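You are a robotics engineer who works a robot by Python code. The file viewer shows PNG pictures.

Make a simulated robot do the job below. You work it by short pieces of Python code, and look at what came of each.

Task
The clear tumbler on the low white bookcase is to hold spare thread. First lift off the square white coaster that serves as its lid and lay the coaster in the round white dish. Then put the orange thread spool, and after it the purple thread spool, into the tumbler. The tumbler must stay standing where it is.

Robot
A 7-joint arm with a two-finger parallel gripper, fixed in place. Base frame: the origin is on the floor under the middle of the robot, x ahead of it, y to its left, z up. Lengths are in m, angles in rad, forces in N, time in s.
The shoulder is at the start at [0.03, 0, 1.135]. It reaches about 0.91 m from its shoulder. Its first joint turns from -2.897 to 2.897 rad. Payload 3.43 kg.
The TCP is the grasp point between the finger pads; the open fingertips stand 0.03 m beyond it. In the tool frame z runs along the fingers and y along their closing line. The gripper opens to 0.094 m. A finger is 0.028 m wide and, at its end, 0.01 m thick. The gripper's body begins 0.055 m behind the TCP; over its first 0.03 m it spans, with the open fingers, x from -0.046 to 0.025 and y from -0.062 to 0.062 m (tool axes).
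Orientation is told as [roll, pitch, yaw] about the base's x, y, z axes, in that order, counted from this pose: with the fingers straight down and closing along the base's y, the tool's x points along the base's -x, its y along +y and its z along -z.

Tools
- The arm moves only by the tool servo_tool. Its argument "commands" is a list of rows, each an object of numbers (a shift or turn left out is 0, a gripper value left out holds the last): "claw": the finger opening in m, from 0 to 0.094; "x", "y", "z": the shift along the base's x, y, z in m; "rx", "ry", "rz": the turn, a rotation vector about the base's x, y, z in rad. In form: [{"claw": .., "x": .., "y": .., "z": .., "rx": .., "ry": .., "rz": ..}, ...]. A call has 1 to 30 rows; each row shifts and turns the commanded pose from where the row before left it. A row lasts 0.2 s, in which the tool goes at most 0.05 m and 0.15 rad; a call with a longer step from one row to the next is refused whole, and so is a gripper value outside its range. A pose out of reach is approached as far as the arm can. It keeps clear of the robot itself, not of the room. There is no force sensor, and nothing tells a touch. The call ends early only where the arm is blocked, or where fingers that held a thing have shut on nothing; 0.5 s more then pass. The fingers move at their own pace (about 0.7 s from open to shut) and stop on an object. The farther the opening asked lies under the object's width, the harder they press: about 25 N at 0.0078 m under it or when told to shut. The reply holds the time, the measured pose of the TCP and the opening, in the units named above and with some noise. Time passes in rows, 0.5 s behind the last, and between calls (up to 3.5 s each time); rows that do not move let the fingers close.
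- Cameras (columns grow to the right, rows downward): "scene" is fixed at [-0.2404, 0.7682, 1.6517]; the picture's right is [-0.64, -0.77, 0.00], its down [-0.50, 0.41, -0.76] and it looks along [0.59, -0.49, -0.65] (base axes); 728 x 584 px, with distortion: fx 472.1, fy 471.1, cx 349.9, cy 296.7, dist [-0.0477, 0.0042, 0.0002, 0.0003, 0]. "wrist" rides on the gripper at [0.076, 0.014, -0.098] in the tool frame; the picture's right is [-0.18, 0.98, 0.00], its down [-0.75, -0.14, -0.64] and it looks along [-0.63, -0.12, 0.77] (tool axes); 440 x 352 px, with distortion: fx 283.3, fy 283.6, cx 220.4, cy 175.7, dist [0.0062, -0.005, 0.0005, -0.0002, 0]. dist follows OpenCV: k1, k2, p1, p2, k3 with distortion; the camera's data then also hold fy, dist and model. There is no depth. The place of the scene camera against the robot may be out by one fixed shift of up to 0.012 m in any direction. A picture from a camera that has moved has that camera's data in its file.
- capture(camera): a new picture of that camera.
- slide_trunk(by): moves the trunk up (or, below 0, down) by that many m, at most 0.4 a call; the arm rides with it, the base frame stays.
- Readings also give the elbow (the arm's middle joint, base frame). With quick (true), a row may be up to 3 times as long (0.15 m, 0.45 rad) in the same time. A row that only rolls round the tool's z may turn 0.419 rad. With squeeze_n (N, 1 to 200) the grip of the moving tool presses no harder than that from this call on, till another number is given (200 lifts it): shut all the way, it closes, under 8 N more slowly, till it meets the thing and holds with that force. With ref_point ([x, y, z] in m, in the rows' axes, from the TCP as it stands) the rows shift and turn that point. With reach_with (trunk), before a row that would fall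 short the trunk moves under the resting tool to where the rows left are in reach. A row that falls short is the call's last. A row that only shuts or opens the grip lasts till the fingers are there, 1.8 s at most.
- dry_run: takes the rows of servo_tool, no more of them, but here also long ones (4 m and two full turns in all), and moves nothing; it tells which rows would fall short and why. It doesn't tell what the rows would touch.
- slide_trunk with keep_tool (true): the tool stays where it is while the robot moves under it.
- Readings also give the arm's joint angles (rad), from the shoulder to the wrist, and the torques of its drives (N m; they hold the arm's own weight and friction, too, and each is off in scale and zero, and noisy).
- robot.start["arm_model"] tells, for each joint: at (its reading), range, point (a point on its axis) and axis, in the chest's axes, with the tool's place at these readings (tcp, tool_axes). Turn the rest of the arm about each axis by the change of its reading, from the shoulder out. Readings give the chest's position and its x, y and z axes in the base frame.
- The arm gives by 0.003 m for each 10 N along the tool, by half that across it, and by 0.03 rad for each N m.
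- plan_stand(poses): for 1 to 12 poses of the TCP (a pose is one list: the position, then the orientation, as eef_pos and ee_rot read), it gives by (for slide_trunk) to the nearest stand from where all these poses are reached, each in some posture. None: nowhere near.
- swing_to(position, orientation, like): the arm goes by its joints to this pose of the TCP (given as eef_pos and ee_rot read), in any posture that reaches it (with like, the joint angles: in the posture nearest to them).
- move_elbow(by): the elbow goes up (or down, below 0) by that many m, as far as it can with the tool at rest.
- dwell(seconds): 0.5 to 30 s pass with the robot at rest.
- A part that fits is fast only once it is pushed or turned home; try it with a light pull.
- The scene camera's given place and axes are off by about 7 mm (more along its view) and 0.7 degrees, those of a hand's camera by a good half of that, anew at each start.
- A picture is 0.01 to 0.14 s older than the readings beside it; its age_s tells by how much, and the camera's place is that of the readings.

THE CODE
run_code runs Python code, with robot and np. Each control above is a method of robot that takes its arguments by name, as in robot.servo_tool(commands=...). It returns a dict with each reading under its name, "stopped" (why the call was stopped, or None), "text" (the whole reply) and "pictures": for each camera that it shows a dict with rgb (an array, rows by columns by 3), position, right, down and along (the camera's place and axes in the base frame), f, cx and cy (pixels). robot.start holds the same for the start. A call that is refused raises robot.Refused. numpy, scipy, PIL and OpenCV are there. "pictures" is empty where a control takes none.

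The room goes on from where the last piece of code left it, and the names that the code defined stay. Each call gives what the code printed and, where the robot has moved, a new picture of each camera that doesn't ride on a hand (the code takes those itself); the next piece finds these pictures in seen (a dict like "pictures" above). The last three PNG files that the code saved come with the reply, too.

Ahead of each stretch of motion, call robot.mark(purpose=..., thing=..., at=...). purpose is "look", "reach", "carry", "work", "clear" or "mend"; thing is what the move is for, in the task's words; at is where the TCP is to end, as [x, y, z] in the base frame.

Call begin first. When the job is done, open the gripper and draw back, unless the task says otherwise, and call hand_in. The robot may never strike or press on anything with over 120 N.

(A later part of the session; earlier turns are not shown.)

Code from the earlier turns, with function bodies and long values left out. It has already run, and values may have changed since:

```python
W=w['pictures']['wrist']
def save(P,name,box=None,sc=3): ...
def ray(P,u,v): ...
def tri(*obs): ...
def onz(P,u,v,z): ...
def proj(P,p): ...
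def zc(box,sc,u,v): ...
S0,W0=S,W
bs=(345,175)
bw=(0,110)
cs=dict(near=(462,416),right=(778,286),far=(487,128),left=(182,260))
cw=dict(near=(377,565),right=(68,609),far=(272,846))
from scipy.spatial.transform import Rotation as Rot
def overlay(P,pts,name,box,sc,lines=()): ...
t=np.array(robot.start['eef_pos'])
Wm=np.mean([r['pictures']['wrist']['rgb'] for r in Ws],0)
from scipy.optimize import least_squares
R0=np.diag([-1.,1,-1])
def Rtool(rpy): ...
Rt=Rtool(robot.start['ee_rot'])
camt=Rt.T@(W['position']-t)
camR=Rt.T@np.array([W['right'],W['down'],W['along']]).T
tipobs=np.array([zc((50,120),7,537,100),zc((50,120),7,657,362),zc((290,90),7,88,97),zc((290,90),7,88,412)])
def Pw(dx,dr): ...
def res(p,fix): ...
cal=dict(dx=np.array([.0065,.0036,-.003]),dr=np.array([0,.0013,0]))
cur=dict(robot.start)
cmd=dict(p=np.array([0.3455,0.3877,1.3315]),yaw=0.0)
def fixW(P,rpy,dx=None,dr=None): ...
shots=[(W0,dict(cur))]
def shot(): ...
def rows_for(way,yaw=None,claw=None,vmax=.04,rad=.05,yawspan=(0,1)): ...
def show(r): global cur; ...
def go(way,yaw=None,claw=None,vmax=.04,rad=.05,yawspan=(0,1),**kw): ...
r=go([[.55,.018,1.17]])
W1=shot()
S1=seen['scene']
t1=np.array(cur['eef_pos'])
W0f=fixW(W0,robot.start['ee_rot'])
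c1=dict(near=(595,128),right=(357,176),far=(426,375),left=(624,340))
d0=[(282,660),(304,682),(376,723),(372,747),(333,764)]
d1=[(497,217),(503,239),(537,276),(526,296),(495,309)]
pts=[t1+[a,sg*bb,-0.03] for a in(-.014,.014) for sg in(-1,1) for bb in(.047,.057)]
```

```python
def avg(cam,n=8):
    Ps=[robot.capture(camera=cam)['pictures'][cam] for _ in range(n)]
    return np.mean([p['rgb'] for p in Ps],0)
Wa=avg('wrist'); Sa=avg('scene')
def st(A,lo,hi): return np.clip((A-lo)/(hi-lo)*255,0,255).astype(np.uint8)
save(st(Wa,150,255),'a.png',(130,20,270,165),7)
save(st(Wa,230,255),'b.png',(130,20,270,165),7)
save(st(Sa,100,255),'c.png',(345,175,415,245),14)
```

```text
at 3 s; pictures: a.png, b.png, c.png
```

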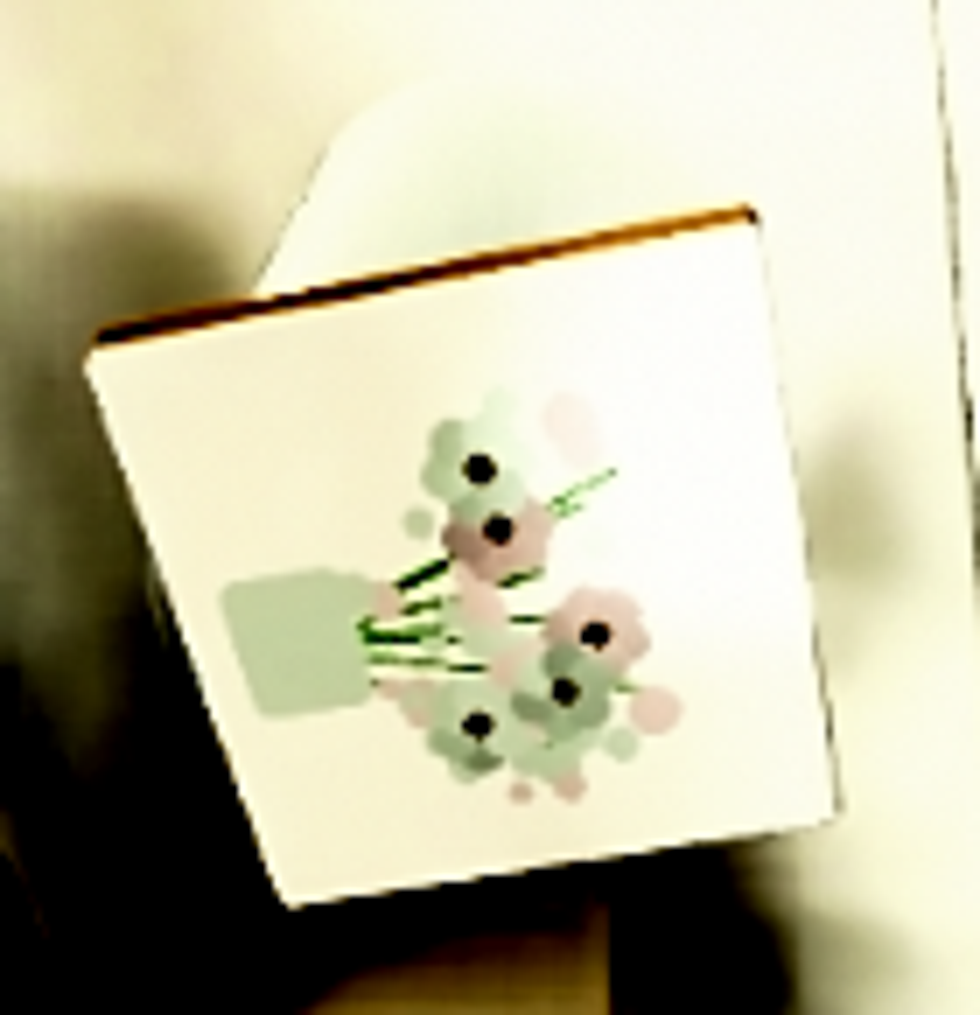

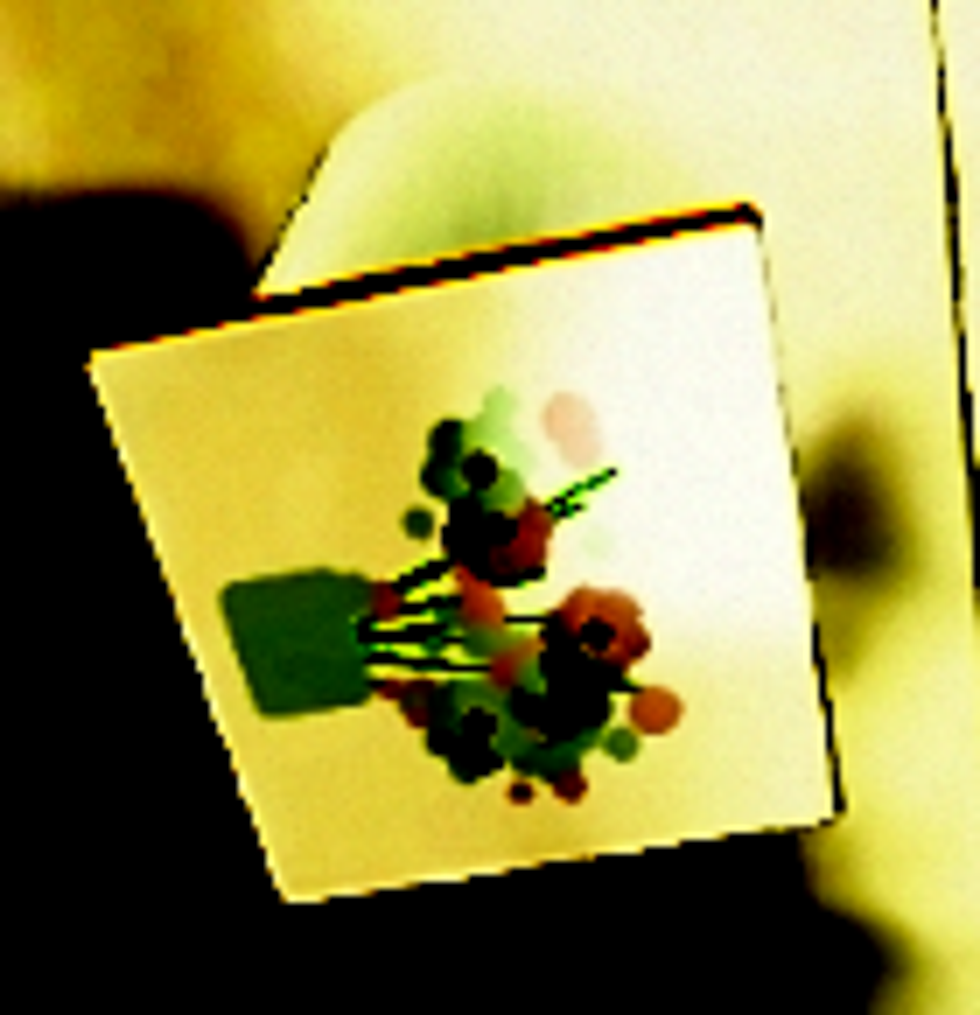

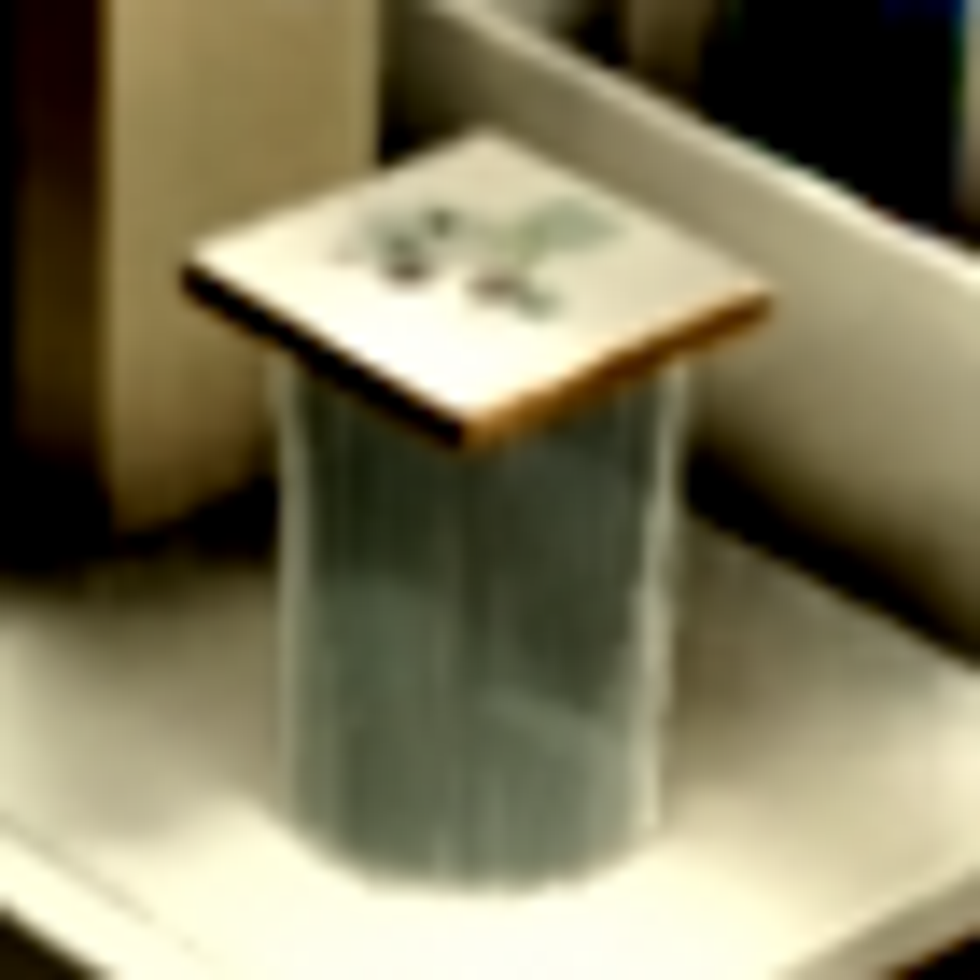

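```python
gam=lambda A,g=.55:(255*(np.asarray(A,float)/255)**g).astype(np.uint8)
S0a=(S0['rgb'].astype(float)+robot.start['pictures']['scene']['rgb'])/2
save(gam(S0a),'a.png',(250,105,340,200),12); save(gam(Sa),'b.png',(350,115,410,185),16); save(gam(Wm,1.5),'c.png',(0,140,95,225),11)
```

```text
at 3 s; pictures: a.png, b.png, c.png
```

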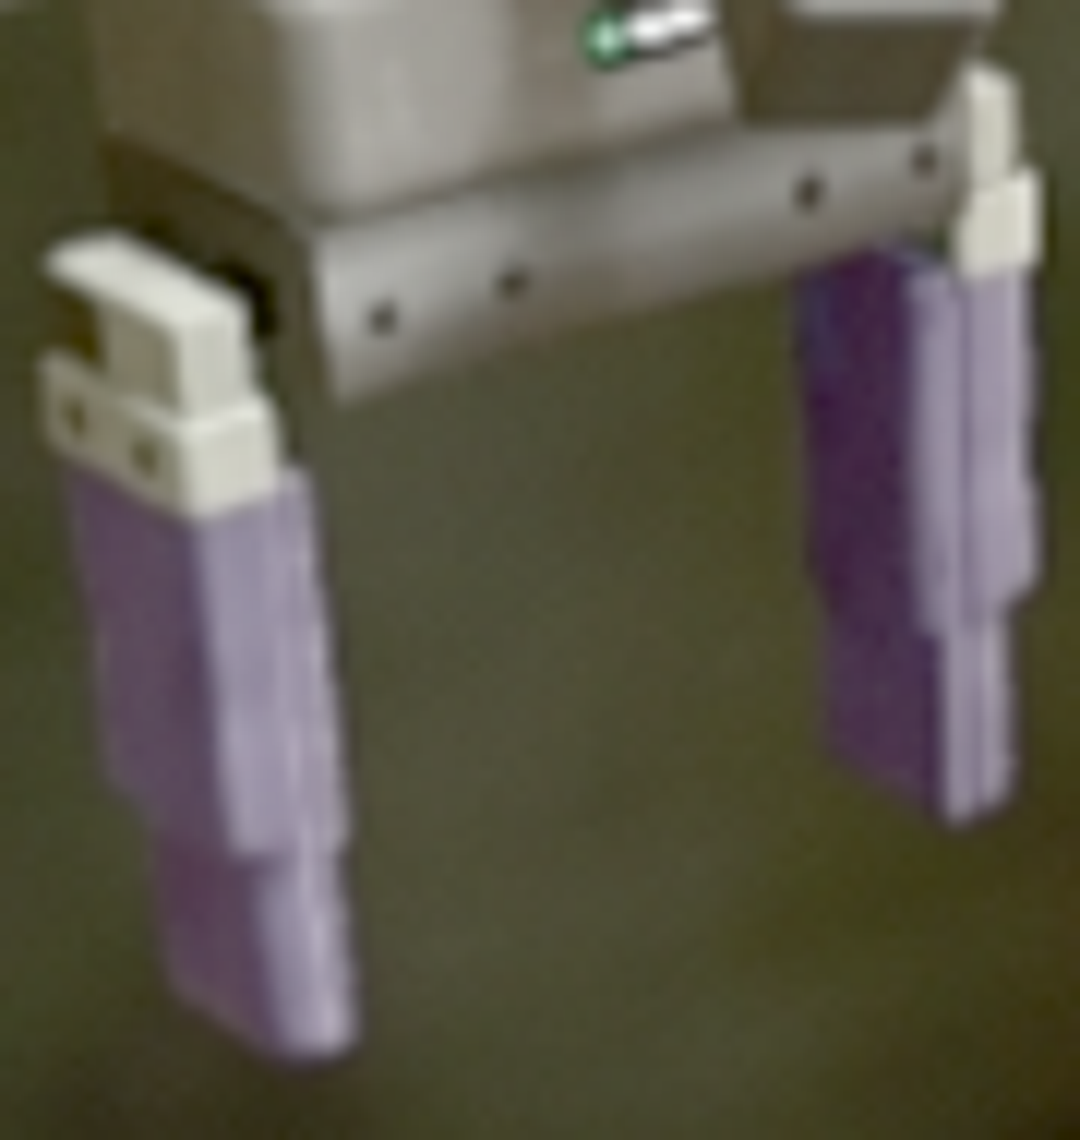

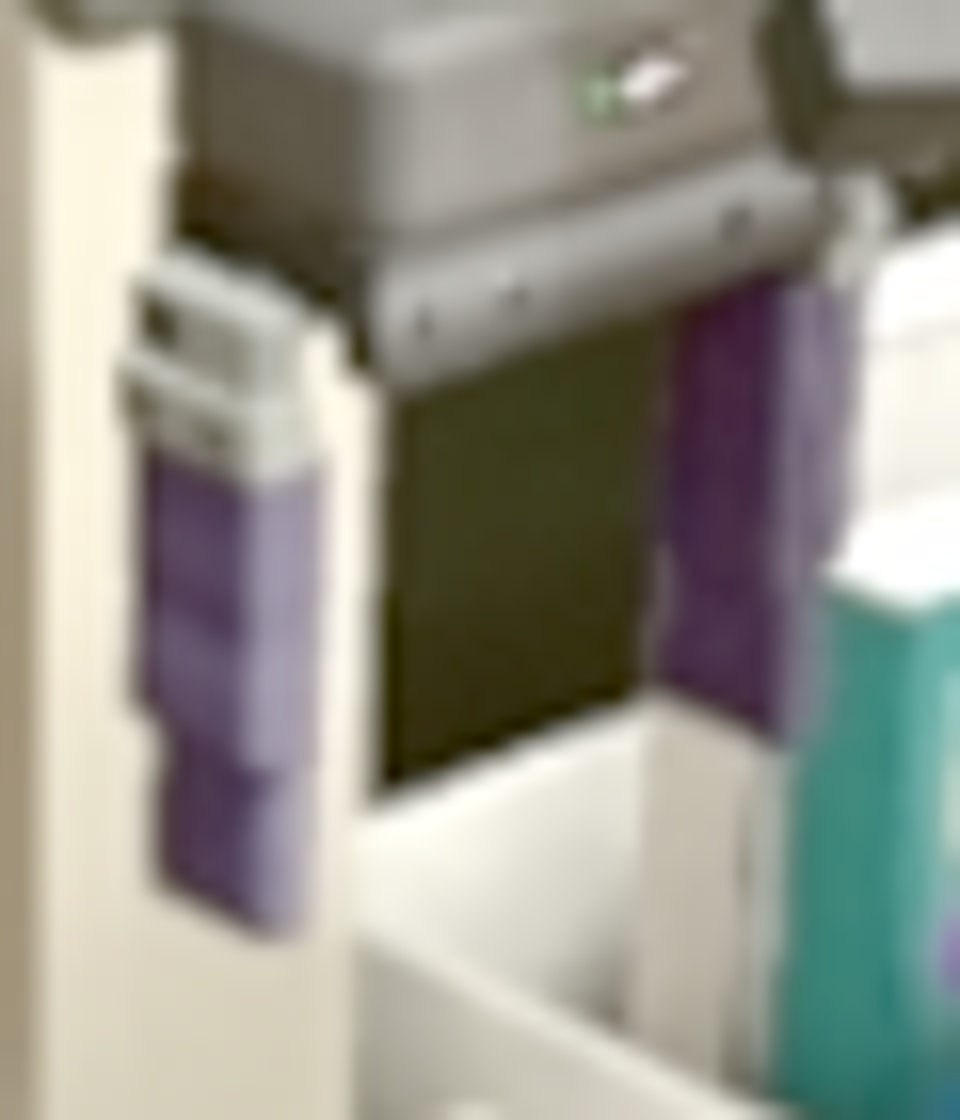

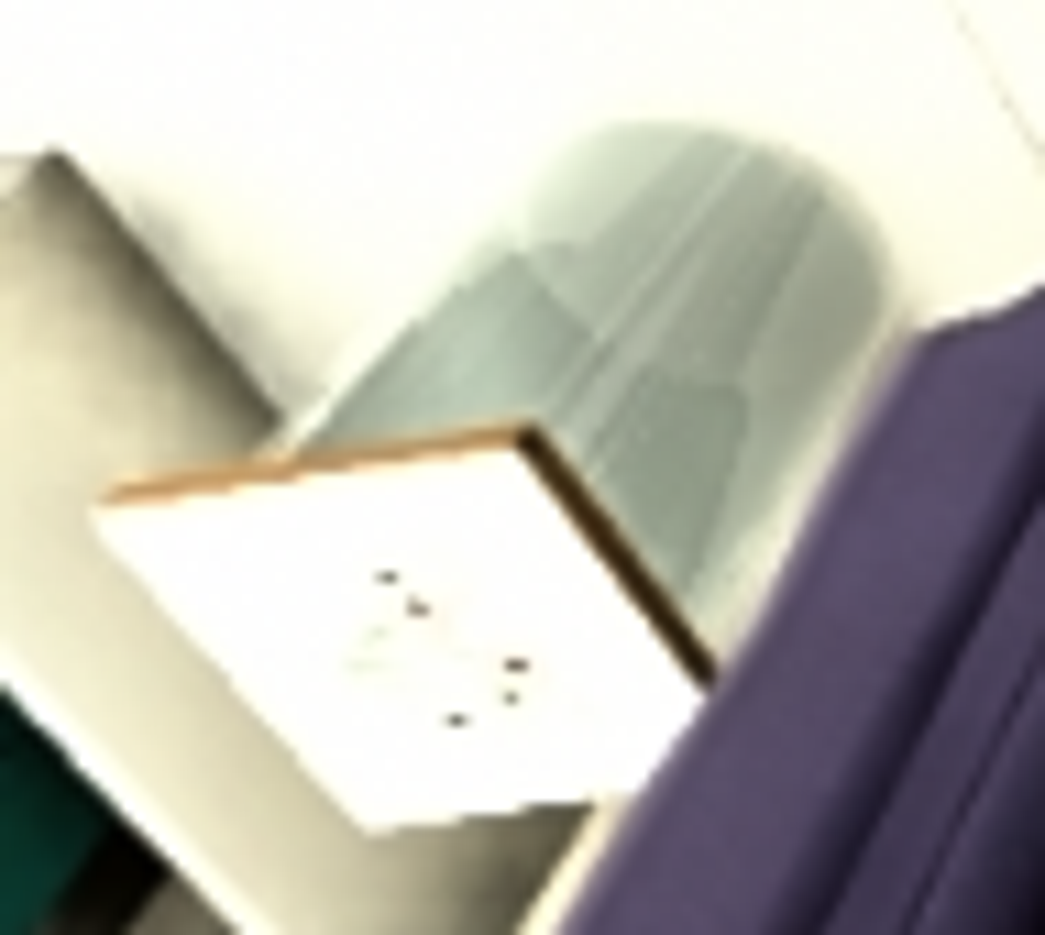

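```python
poses=[(np.array(robot.start['eef_pos']),robot.start['ee_rot'],shots[0][0]),(t1,cur['ee_rot'],shots[1][0])]
# observations: (camera, shot index, feature, uv, sigma)
OB=[]
def ob(cam,i,box,sc,d,sg=.4):
    for k,v in d.items(): OB.append((cam,i,k,np.array(zc(box,sc,*v)),sg))
ob('w',0,(50,120),7,{'tip+-':(537,100),'tip--':(657,362)}); ob('w',0,(290,90),7,{'tip++':(88,97),'tip-+':(88,412)})
ob('w',0,(0,0),2.5,{'s0':(893,615),'s1':(704,636),'s2':(287,681),'s3':(130,699)},.7)
ob('s',0,(250,105),12,{'s0':(382,318),'s1':(512,283),'s2':(808,190),'s3':(925,158)},.3)
ob('s',0,(250,105),12,{'tip+-':(947,825),'tip--':(830,755),'tip++':(355,1040)},.5)
ob('s',1,(350,115),16,{'s0':(424,322),'s1':(515,292),'s2':(735,218)},.4)
ob('s',1,(350,115),16,{'tip+-':(780,750),'tip--':(655,688),'tip++':(305,930)},.5)
ob('s',0,bs,14,{'c_'+k:v for k,v in cs.items()})
ob('w',0,(0,140),11,{'c_near':(517,446),'c_right':(90,510),'c_far':(372,835),'d0':(387,577),'d1':(418,607),'d2':(516,664),'d3':(511,697),'d4':(456,720),'box':(57,148)})
ob('w',1,(130,25),7,{'c_near':(760,184),'c_right':(82,320),'c_far':(285,877),'c_left':(839,782),'d0':(480,433),'d1':(499,494),'d2':(595,599),'d3':(564,656),'d4':(478,690)})
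ob('w',1,(0,0),2.5,{'box':(241,103),'back':(718,447)},.6)
ob('w',0,(0,0),2,{'back':(273,433),'floor':(318,45)},.8); ob('w',0,bw,8,{'front':(688,97)},.6)
ob('s',0,(300,90),6,{'box':(712,805),'back':(50,748),'front':(443,1015)},.6); ob('s',0,(200,400),6,{'floor':(1003,312)},.8)
init=dict(wdx=[.007,.004,-.004],wdr=[0,0,0],sdx=[0,0,0],sdr=[0,0,0],tip=[.0135,.047,.03],scr=[.024,-.065,.045,.025,0],co=[.571,0,1.048,.0385,0],
 d0=[.553,.002],d1=[.561,.002],d2=[.577,.01],d3=[.584,.005],d4=[.586,-.006],box=[.526,-.115],back=[.77,.086],front=[.49,.086],zt=[.932],floor=[.49,.086])
def Sfix(v):
    D=Rot.from_rotvec(v['sdr']).as_matrix()
    return dict(S0,position=S0['position']+v['sdx'],right=D@S0['right'],down=D@S0['down'],along=D@S0['along'])
def BA(hgs=.001):
    ini=dict(init)
    for i in range(len(poses)): ini['p%d'%i]=[0]*6
    ks=list(ini); idx=np.cumsum([0]+[len(ini[k]) for k in ks])
    un=lambda x:{k:x[idx[j]:idx[j+1]] for j,k in enumerate(ks)}
    def f(x):
        v=un(x); out=[]; Sc=Sfix(v); Wc=[];T=[]
        for i,(p,rpy,P) in enumerate(poses):
            e=v['p%d'%i]; D=Rot.from_rotvec(e[3:]).as_matrix(); Q=fixW(P,rpy,v['wdx'],v['wdr'])
            Wc.append(dict(Q,position=p+e[:3]+D@(Q['position']-p),right=D@Q['right'],down=D@Q['down'],along=D@Q['along'])); T.append((p+e[:3],D@Rtool(rpy)))
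            out+=list(e[:3]/.0006)+list(e[3:]/.002)
        for cam,i,k,uv,sg in OB:
            if k.startswith('tip'): X=T[i][0]+T[i][1]@(v['tip']*[1 if k[3]=='+' else -1,1 if k[4]=='+' else -1,1])
            elif k in('s0','s1','s2','s3'): s_=v['scr']; X=T[i][0]+T[i][1]@np.array([s_[0],s_[4]+[s_[2],s_[3],-s_[3],-s_[2]][int(k[1])],s_[1]])
            elif k.startswith('c_'):
                c=v['co']; X=c[:3]+Rot.from_euler('z',c[4]).apply(np.array(dict(near=[-1,1,0],right=[-1,-1,0],far=[1,-1,0],left=[1,1,0])[k[2:]])*c[3])
            elif k[0]=='d': X=np.r_[v[k],v['co'][2]]
            elif k=='floor': X=np.r_[v[k],0.004]
            else: X=np.r_[v[k],v['zt']]
            out+=list((proj(Sc if cam=='s' else Wc[i],X)[0]-uv)/sg)
        out+=list(v['wdx']/.005)+list(v['wdr']/.005)+list(v['sdx']/.009)+list(v['sdr']/.009)+list((v['tip']-[.014,.047,.03])/[.001,hgs,.0004])+[v['scr'][4]/.001]
        return np.array(out)
    r=least_squares(f,np.concatenate([np.array(ini[k],float) for k in ks]),x_scale=.001)
    sd=un(np.sqrt(np.diag(np.linalg.inv(r.jac.T@r.jac)))); v=un(r.x)
    print('rms',np.sqrt(np.mean(r.fun**2)),'max',np.abs(r.fun).max())
    for k in ('wdx','wdr','sdx','sdr','tip','scr','co','zt','front','floor','back'): print(k,v[k].round(4),'+-',sd[k].round(4))
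    return v
v=BA(); Sf=Sfix(v)
```

```text
rms 0.5841892894526837 max 1.5879502310817664
wdx [ 0.0079  0.0034 -0.007 ] +- [0.0007 0.0004 0.001 ]
wdr [-0.0038  0.0065 -0.0017] +- [0.002  0.0031 0.0019]
sdx [ 0.0141 -0.0043 -0.0077] +- [0.0046 0.0024 0.0028]
sdr [ 0.0076  0.006  -0.0093] +- [0.0021 0.0031 0.0026]
tip [0.0137 0.0475 0.03  ] +- [0.0002 0.0003 0.0004]
scr [ 0.0241 -0.0635  0.0392  0.0215  0.0002] +- [0.0006 0.0008 0.0004 0.0002 0.0003]
co [ 5.6980e-01 -9.0000e-04  1.0464e+00  3.9000e-02  3.8000e-03] +- [0.0009 0.0008 0.0012 0.0002 0.0037]
zt [0.9287] +- [0.0019]
front [0.4854 0.0907] +- [0.0016 0.0016]
floor [0.4865 0.085 ] +- [0.0044 0.0038]
back [0.77   0.0886] +- [0.0023 0.0014]
at 3 s; pictures: none, as the robot has not moved
```

```python
cal.update(dx=v['wdx'],dr=v['wdr'])
W1=fixW(shots[1][0],cur['ee_rot']); W0f=fixW(W0,robot.start['ee_rot'])
print('corners',[onz(W1,*zc((130,25),7,*q),1.0464) for q in ((760,184),(82,320),(285,877),(839,782))])
for th in (.004,.005,.006,.007): print(th,onz(W1,*zc((130,25),7,100,297),1.0464-th),onz(W1,*zc((130,25),7,752,169),1.0464-th), onz(Sf,*zc(bs,14,462,449),1.0464-th)-onz(Sf,*zc(bs,14,462,416),1.0464))
def circ(c,r,n=60): a=np.linspace(0,2*np.pi,n); return np.array(c)+np.c_[r*np.cos(a),r*np.sin(a),0*a]
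save(st(Wa,100,220),'a.png',(135,85,180,140),18)
overlay(dict(Sf,rgb=st(Sa,60,255)),[],'b.png',(345,175,415,245),14,[circ([.570,-.001,1.0405],.039),circ([.570,-.001,.929],.036)])
save(st(Sa,150,255),'c.png',(255,470,355,570),10)
```

```text
corners [array([0.5301, 0.0381, 1.0464]), array([ 0.5306, -0.0404,  1.0464]), array([ 0.6087, -0.04  ,  1.0464]), array([0.6076, 0.0376, 1.0464])]
0.004 [ 0.5296 -0.0388  1.0424] [0.5296 0.0375 1.0424] [-0.0036  0.0031 -0.004 ]
0.005 [ 0.5299 -0.0391  1.0414] [0.5298 0.0375 1.0414] [-0.0023  0.0019 -0.005 ]
0.006 [ 0.5302 -0.0394  1.0404] [0.5301 0.0375 1.0404] [-0.0011  0.0007 -0.006 ]
0.007 [ 0.5305 -0.0397  1.0394] [0.5304 0.0375 1.0394] [ 0.0002 -0.0005 -0.007 ]
at 3 s; pictures: a.png, b.png, c.png
```

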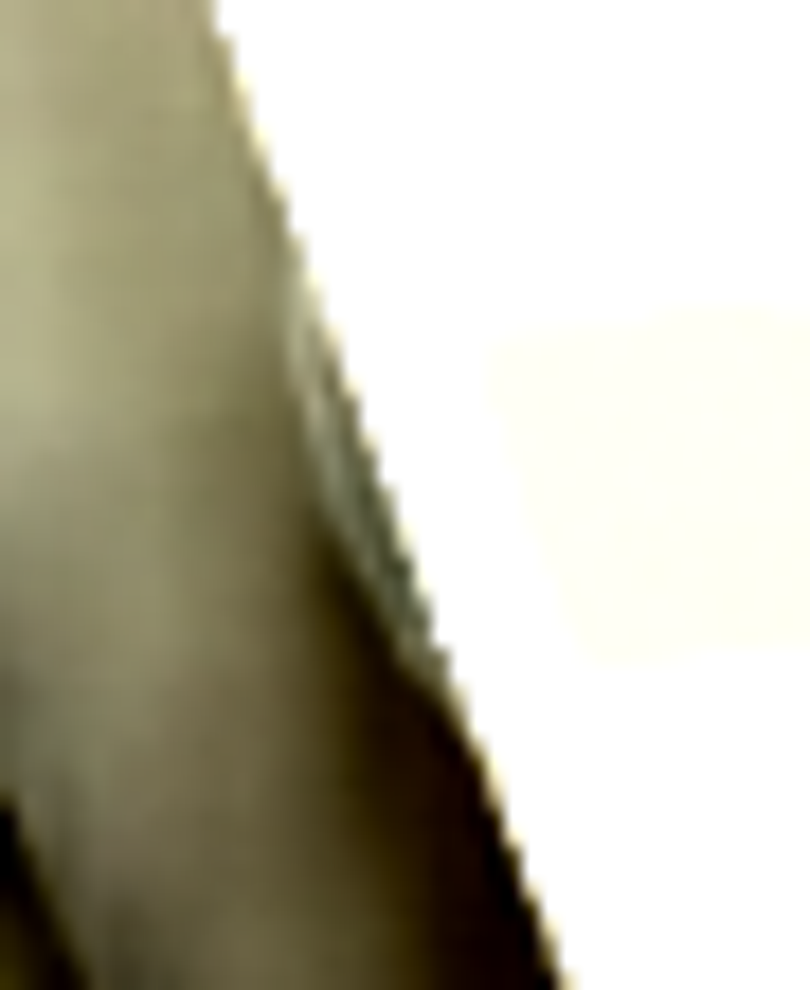

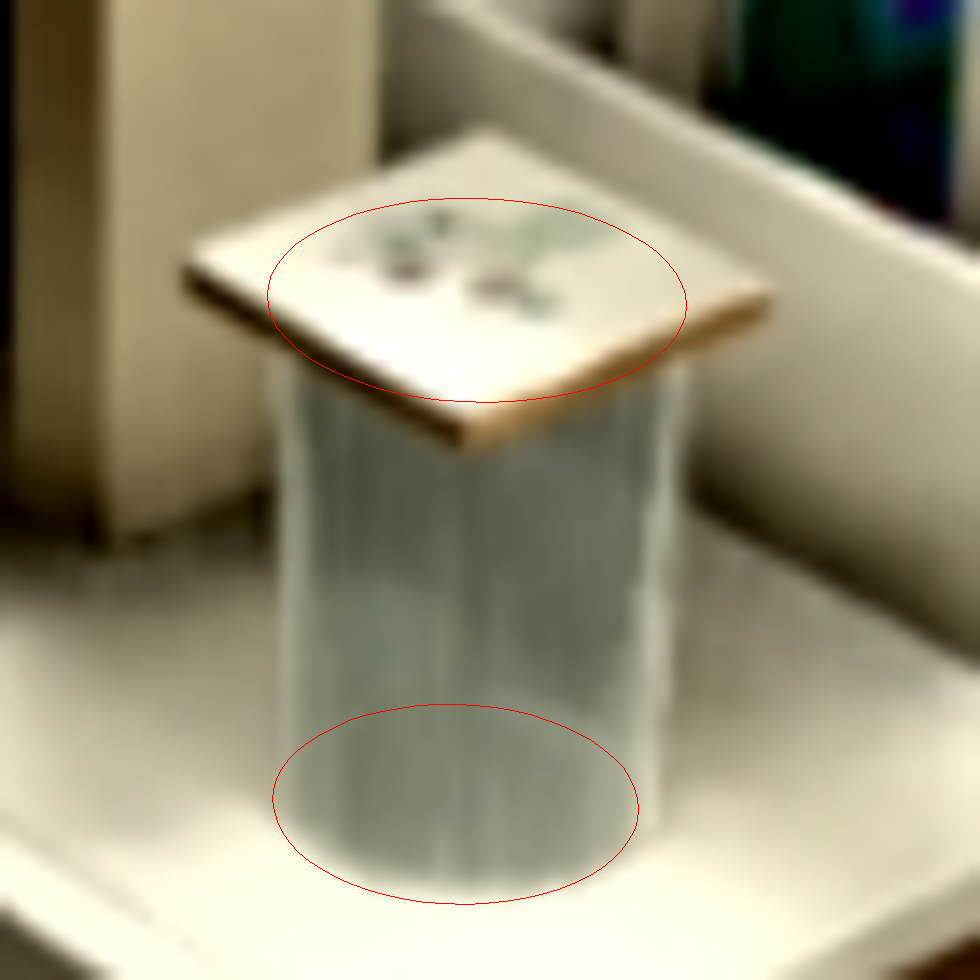

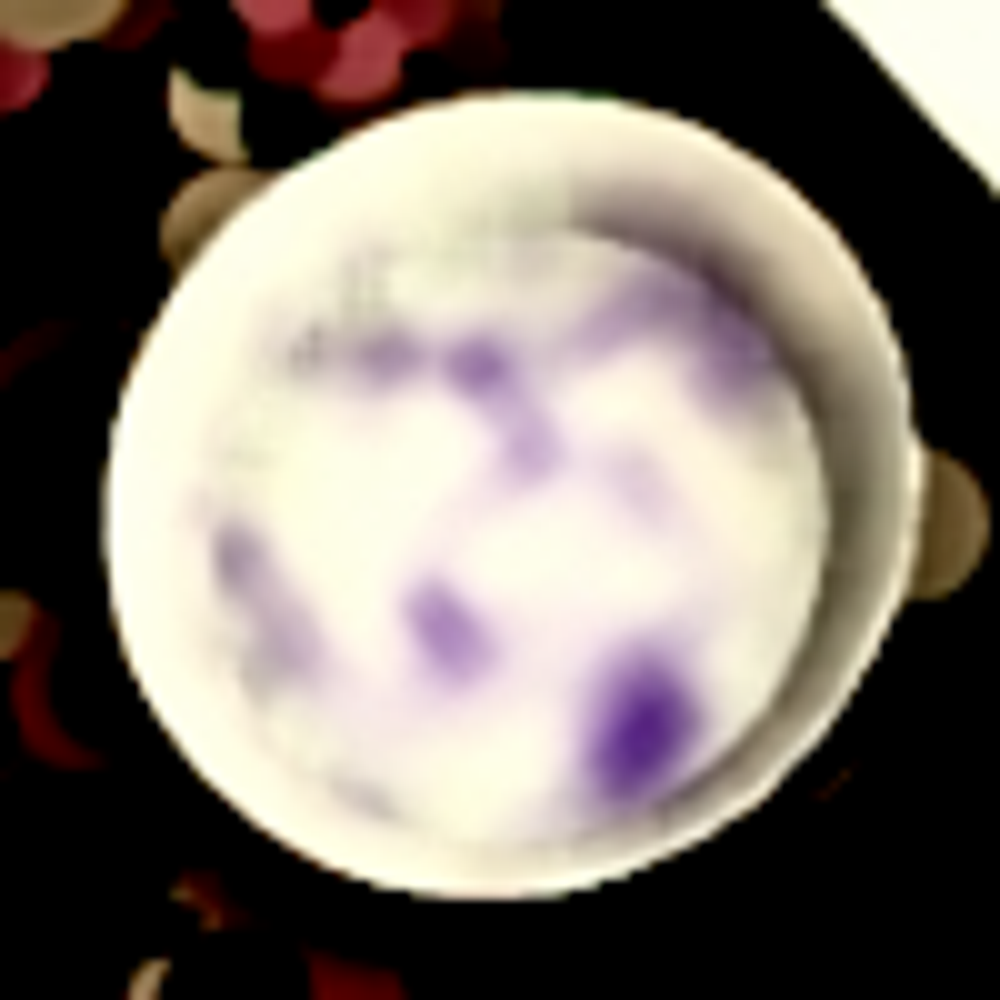

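```python
cmd=dict(p=cmd['p'],rpy=[0,0,0])
def rows_for(way,rpy=None,claw=None,vmax=.04,rad=.05,span=(0,1)):
    pts=[cmd['p']]+[np.array(w,float) for w in way]
    path=[pts[0]]
    for i in range(1,len(pts)-1):
        a,b,c=pts[i-1:i+2]; la,lc=np.linalg.norm(a-b),np.linalg.norm(c-b)
        A=b+(a-b)/la*min(rad,la*.5);C=b+(c-b)/lc*min(rad,lc*.5)
        for s in np.linspace(0,1,15): path.append((1-s)**2*A+2*s*(1-s)*b+s*s*C)
    path=np.array(path+[pts[-1]]); L=np.r_[0,np.cumsum(np.linalg.norm(np.diff(path,axis=0),axis=1))]
    e0=np.array(cmd['rpy'],float); e1=e0 if rpy is None else np.array(rpy,float)
    for n in range(1,61):
        wv=np.array([min(1,(i+1)/3.5,(n-i)/3.5) for i in range(n)]); s=np.r_[0,np.cumsum(wv)]/wv.sum()
        u=np.clip((s-span[0])/(span[1]-span[0]),0,1)
        RR=Rot.from_euler('xyz',e0+np.outer(u,e1-e0)); dv=(RR[1:]*RR[:-1].inv()).as_rotvec()
        if np.diff(s).max()*L[-1]<=vmax and np.linalg.norm(dv,axis=1).max()<=.14: break
    Q=np.array([np.interp(s*L[-1],L,path[:,k]) for k in range(3)]).T
    rows=[dict(zip(('x','y','z','rx','ry','rz'),map(float,np.r_[d,r]))) for d,r in zip(np.diff(Q,axis=0),dv)]
    if claw is not None: rows[min(len(rows)-1,claw[1])]['claw']=claw[0]
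    return rows
def go(way,rpy=None,claw=None,vmax=.04,rad=.05,span=(0,1),**kw):
    rows=rows_for(way,rpy,claw,vmax,rad,span)
    dr=robot.dry_run(commands=rows)['text']
    if 'every row is in reach' not in dr: raise RuntimeError('NOT MOVED '+dr)
    r=robot.servo_tool(commands=rows,**kw); cmd['p']=np.array(way[-1],float)
    if rpy is not None: cmd['rpy']=list(rpy)
    print(len(rows),'rows; cmd',cmd); show(r)
    if r['stopped']: raise RuntimeError(r['text'])
    return r
robot.mark(purpose='reach',thing='square white coaster',at=[.540,-.001,1.072])
r=go([[.540,-.001,1.097]],rpy=[0,-.35,0],vmax=.02)
W2=shot(); poses.append((np.array(cur['eef_pos']),cur['ee_rot'],shots[-1][0]))
Wa2=avg('wrist'); Sa2=avg('scene')
save(gam(Wa2,1),'a.png',(90,60,330,260),4.5); save(gam(Sa2,.7),'b.png',(350,140,420,220),14)
```

```text
6 rows; cmd {'p': array([ 5.400e-01, -1.000e-03,  1.097e+00]), 'rpy': [0, -0.35, 0]}
{'stopped': None, 't': 5.5, 'eef_pos': [0.5408, -0.0006, 1.096], 'ee_rot': [0.0, -0.35, 0.002], 'finger_gap': 0.0939, 'joint angles': [-0.079, 0.335, -0.098, 1.913, 0.068, 0.545, -0.061], 'joint torques': [-0.31, -16.72, 0.05, -7.97, 0.12, -0.53, -0.25], 'elbow': [0.187, 0.0108, 1.4673], 'chest position': [0.0003, 0.0003, 1.1383]}
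at 5 s; pictures: scene, a.png, b.png
```

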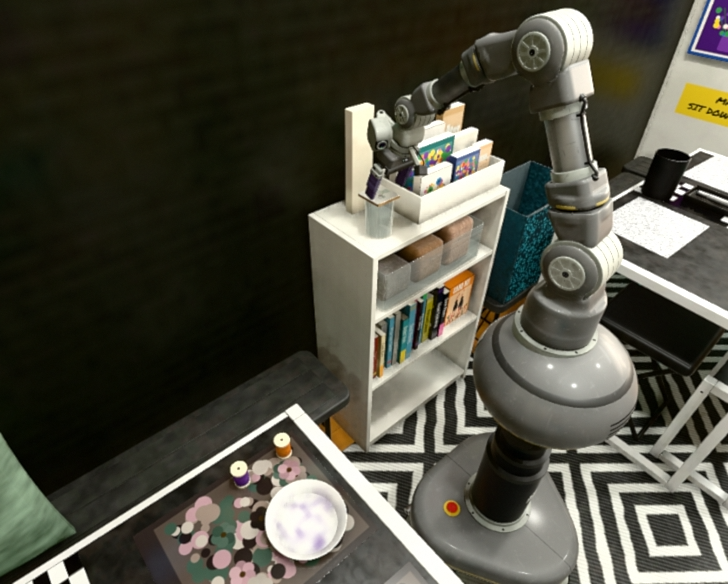

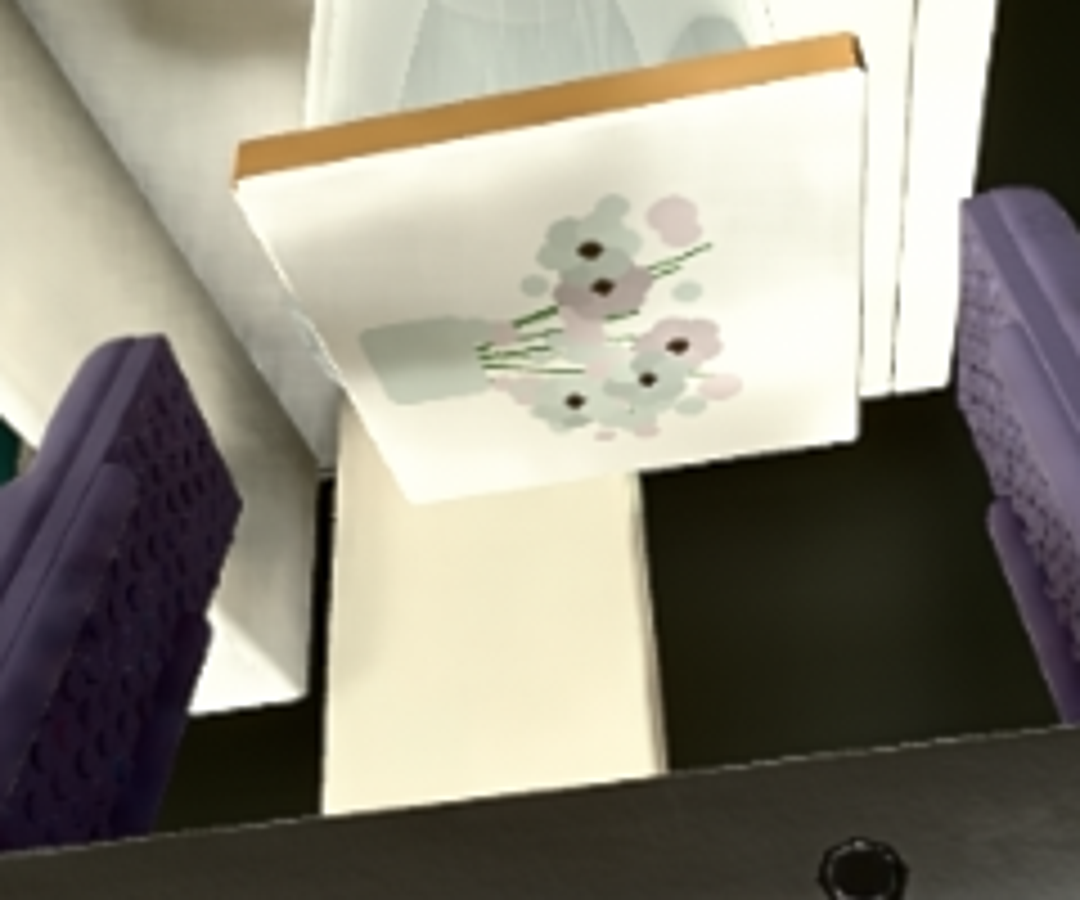

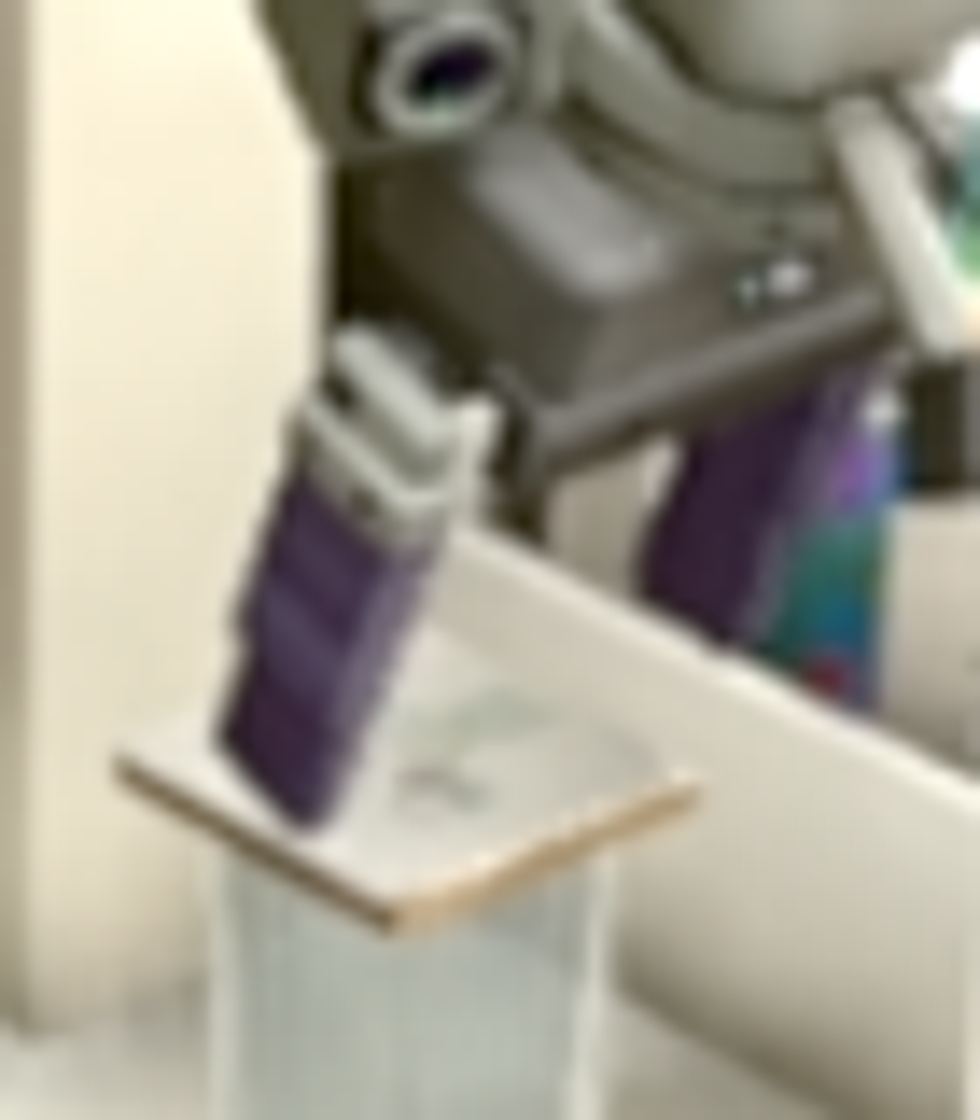

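```python
ob('w',2,(90,60),4.5,{'c_near':(864,67),'c_right':(232,180),'c_far':(412,505),'c_left':(859,439),'d0':(591,250),'d1':(602,287),'d2':(678,345),'d3':(648,379),'d4':(575,401)})
v=BA(); Sf=Sfix(v); cal.update(dx=v['wdx'],dr=v['wdr']); print(v['p2'].round(4))
W2=fixW(shots[2][0],cur['ee_rot']); zt=v['co'][2]
print([onz(W2,*zc((90,60),4.5,*q),zt) for q in ((864,67),(232,180),(412,505),(859,439))])
for th in (.005,.006,.007): print(th,onz(W2,*zc((90,60),4.5,853,32),zt-th),onz(W2,*zc((90,60),4.5,240,141),zt-th),'rim',[onz(W2,*zc((90,60),4.5,*q),zt-th) for q in ((275,280),(298,330),(340,387))])
```

```text
rms 0.645885103302103 max 1.9149916322221472
wdx [ 0.0077  0.0034 -0.0073] +- [0.0006 0.0004 0.001 ]
wdr [-0.0034  0.0086 -0.0023] +- [0.0018 0.0025 0.0018]
sdx [ 0.015  -0.0048 -0.0077] +- [0.0045 0.0023 0.0026]
sdr [ 0.0064  0.0067 -0.0088] +- [0.0019 0.0028 0.0025]
tip [0.0137 0.0475 0.0299] +- [0.0002 0.0003 0.0004]
scr [ 0.024  -0.0638  0.0392  0.0215  0.0002] +- [0.0006 0.0008 0.0004 0.0002 0.0003]
co [ 5.6950e-01 -7.0000e-04  1.0478e+00  3.8900e-02  2.5000e-03] +- [0.0008 0.0005 0.0009 0.0002 0.003 ]
zt [0.9302] +- [0.0017]
front [0.4851 0.0907] +- [0.0016 0.0016]
floor [0.4864 0.0829] +- [0.0038 0.0035]
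back [0.7691 0.0887] +- [0.0021 0.0012]
[-0.0006 -0.0001 -0.0006 -0.0007  0.0024  0.0009]
[array([0.5316, 0.0381, 1.0478]), array([ 0.5314, -0.0394,  1.0478]), array([ 0.6106, -0.04  ,  1.0478]), array([0.6106, 0.0384, 1.0478])]
0.005 [0.5306 0.0376 1.0428] [ 0.53   -0.0382  1.0428] rim [array([ 0.555 , -0.0435,  1.0428]), array([ 0.5662, -0.0444,  1.0428]), array([ 0.581 , -0.0431,  1.0428])]
0.006 [0.5314 0.0378 1.0418] [ 0.5309 -0.0386  1.0418] rim [array([ 0.5561, -0.044 ,  1.0418]), array([ 0.5673, -0.0449,  1.0418]), array([ 0.5823, -0.0435,  1.0418])]
0.007 [0.5323 0.038  1.0408] [ 0.5317 -0.039   1.0408] rim [array([ 0.5571, -0.0445,  1.0408]), array([ 0.5684, -0.0454,  1.0408]), array([ 0.5835, -0.044 ,  1.0408])]
at 5 s; pictures: none, as the robot has not moved
```

```python
robot.mark(purpose='reach',thing='square white coaster',at=[.5385,-.001,1.074])
rows=rows_for([[.5385,-.001,1.074]],vmax=.012)+[{},dict(claw=.069)]
r=robot.servo_tool(commands=rows,squeeze_n=20); cmd['p']=np.array([.5385,-.001,1.074]); show(r)
W3=shot(); save(W3,'a.png',None,2.5); save(gam(avg('scene'),.7),'b.png',(340,160,420,250),12)
```

```text
{'stopped': None, 't': 7.5, 'eef_pos': [0.5397, -0.0001, 1.0727], 'ee_rot': [-0.001, -0.35, 0.0], 'finger_gap': 0.0771, 'joint angles': [-0.073, 0.367, -0.091, 1.946, 0.075, 0.48, -0.068], 'joint torques': [-0.69, -17.82, -0.11, -7.51, 0.01, -0.41, -0.2], 'elbow': [0.1971, 0.0085, 1.4625], 'chest position': [0.0003, 0.0003, 1.1383]}
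at 8 s; pictures: scene, a.png, b.png
```

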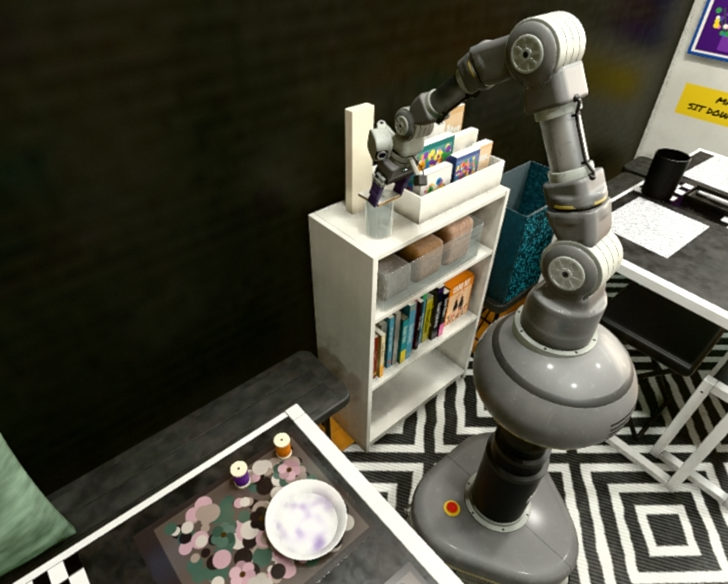

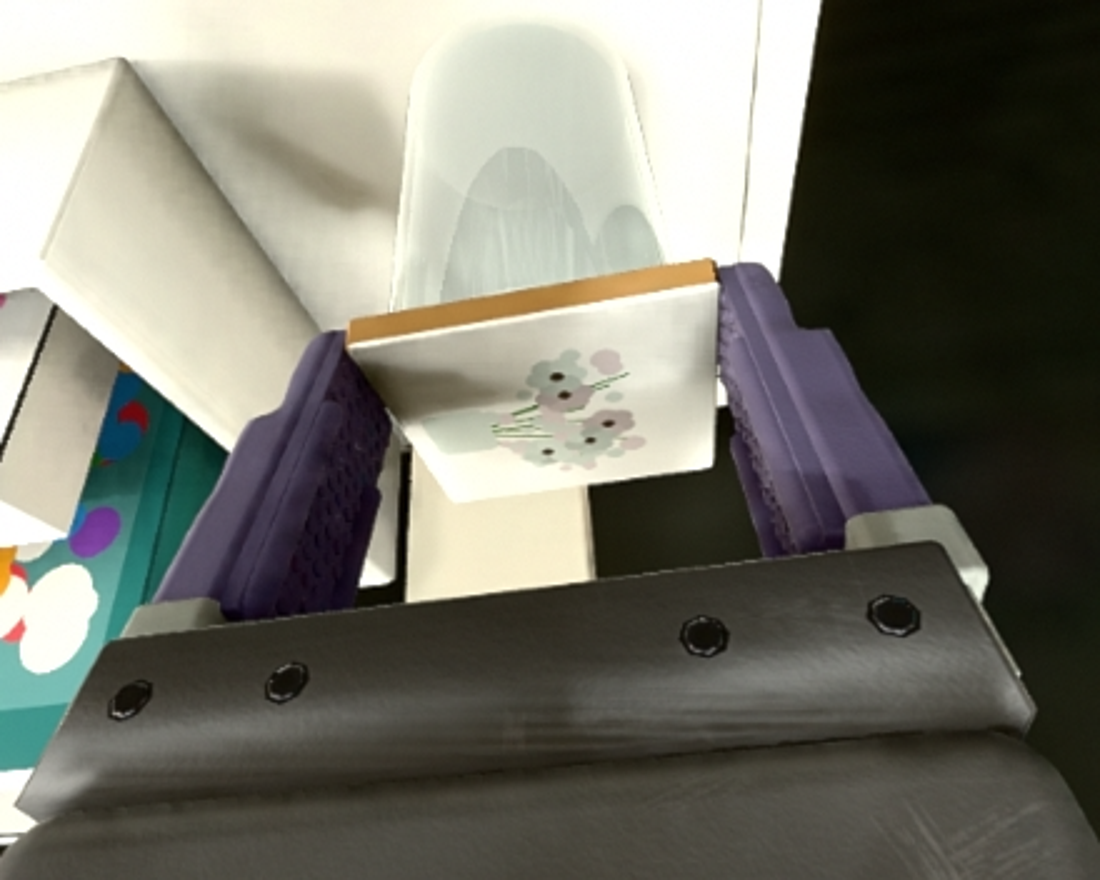

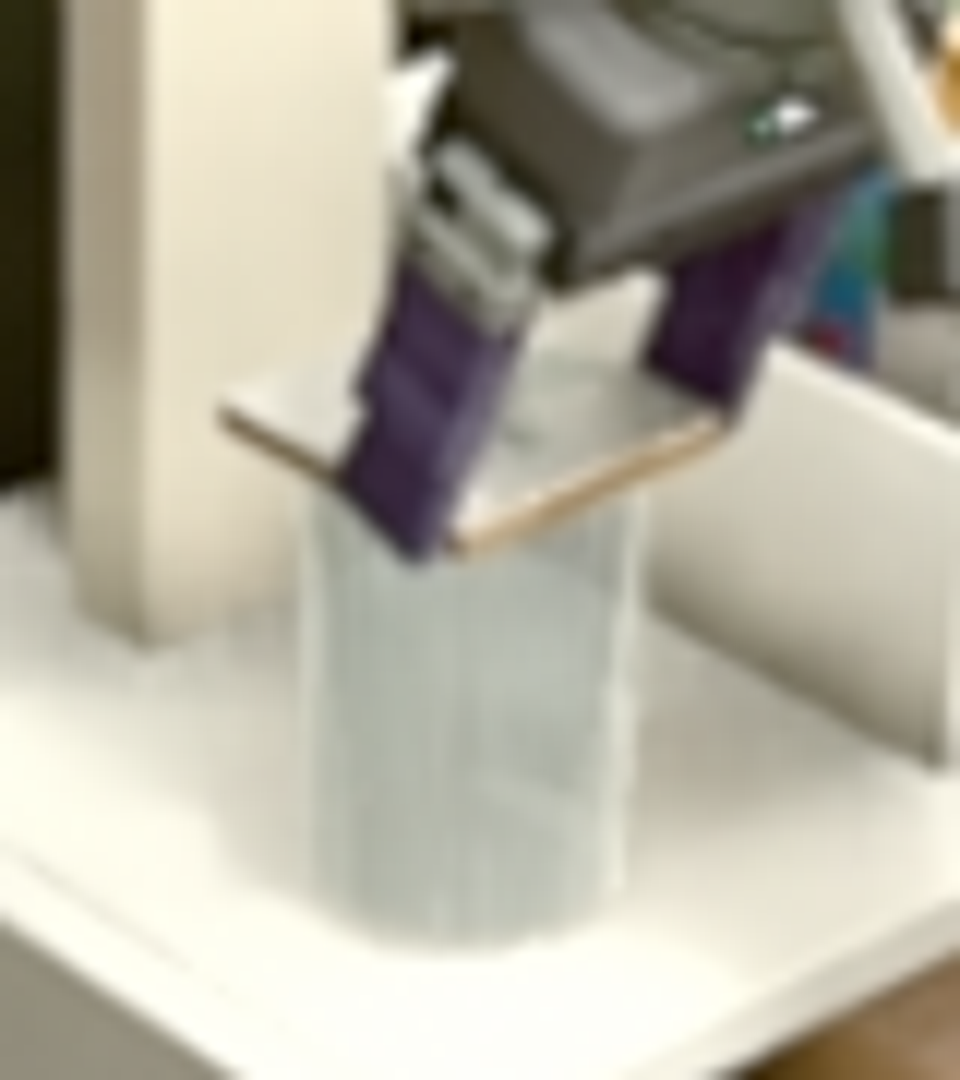

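```python
grip_pose=(np.array(cur['eef_pos']),cur['ee_rot']); Wa3=avg('wrist')
robot.mark(purpose='carry',thing='square white coaster',at=[.5385,-.001,1.12])
r=go([[.5385,-.001,1.12]],vmax=.016)
W4=shot(); Wa4=avg('wrist'); Sa4=avg('scene'); save(W4,'a.png',None,2.5); save(st(Wa4,130,255),'b.png',(130,0,300,140),6);save(st(Sa4,60,255),'c.png',(345,165,415,245),13)
```

```text
4 rows; cmd {'p': array([ 5.385e-01, -1.000e-03,  1.120e+00]), 'rpy': [0, -0.35, 0]}
{'stopped': None, 't': 8.8, 'eef_pos': [0.538, -0.0014, 1.1187], 'ee_rot': [-0.001, -0.35, 0.002], 'finger_gap': 0.0771, 'joint angles': [-0.086, 0.297, -0.101, 1.892, 0.056, 0.606, -0.049], 'joint torques': [-0.05, -16.43, 0.14, -8.7, 0.14, -0.39, -0.23], 'elbow': [0.1696, 0.0078, 1.4741], 'chest position': [0.0002, 0.0003, 1.1383]}
at 9 s; pictures: scene, a.png, b.png, c.png
```

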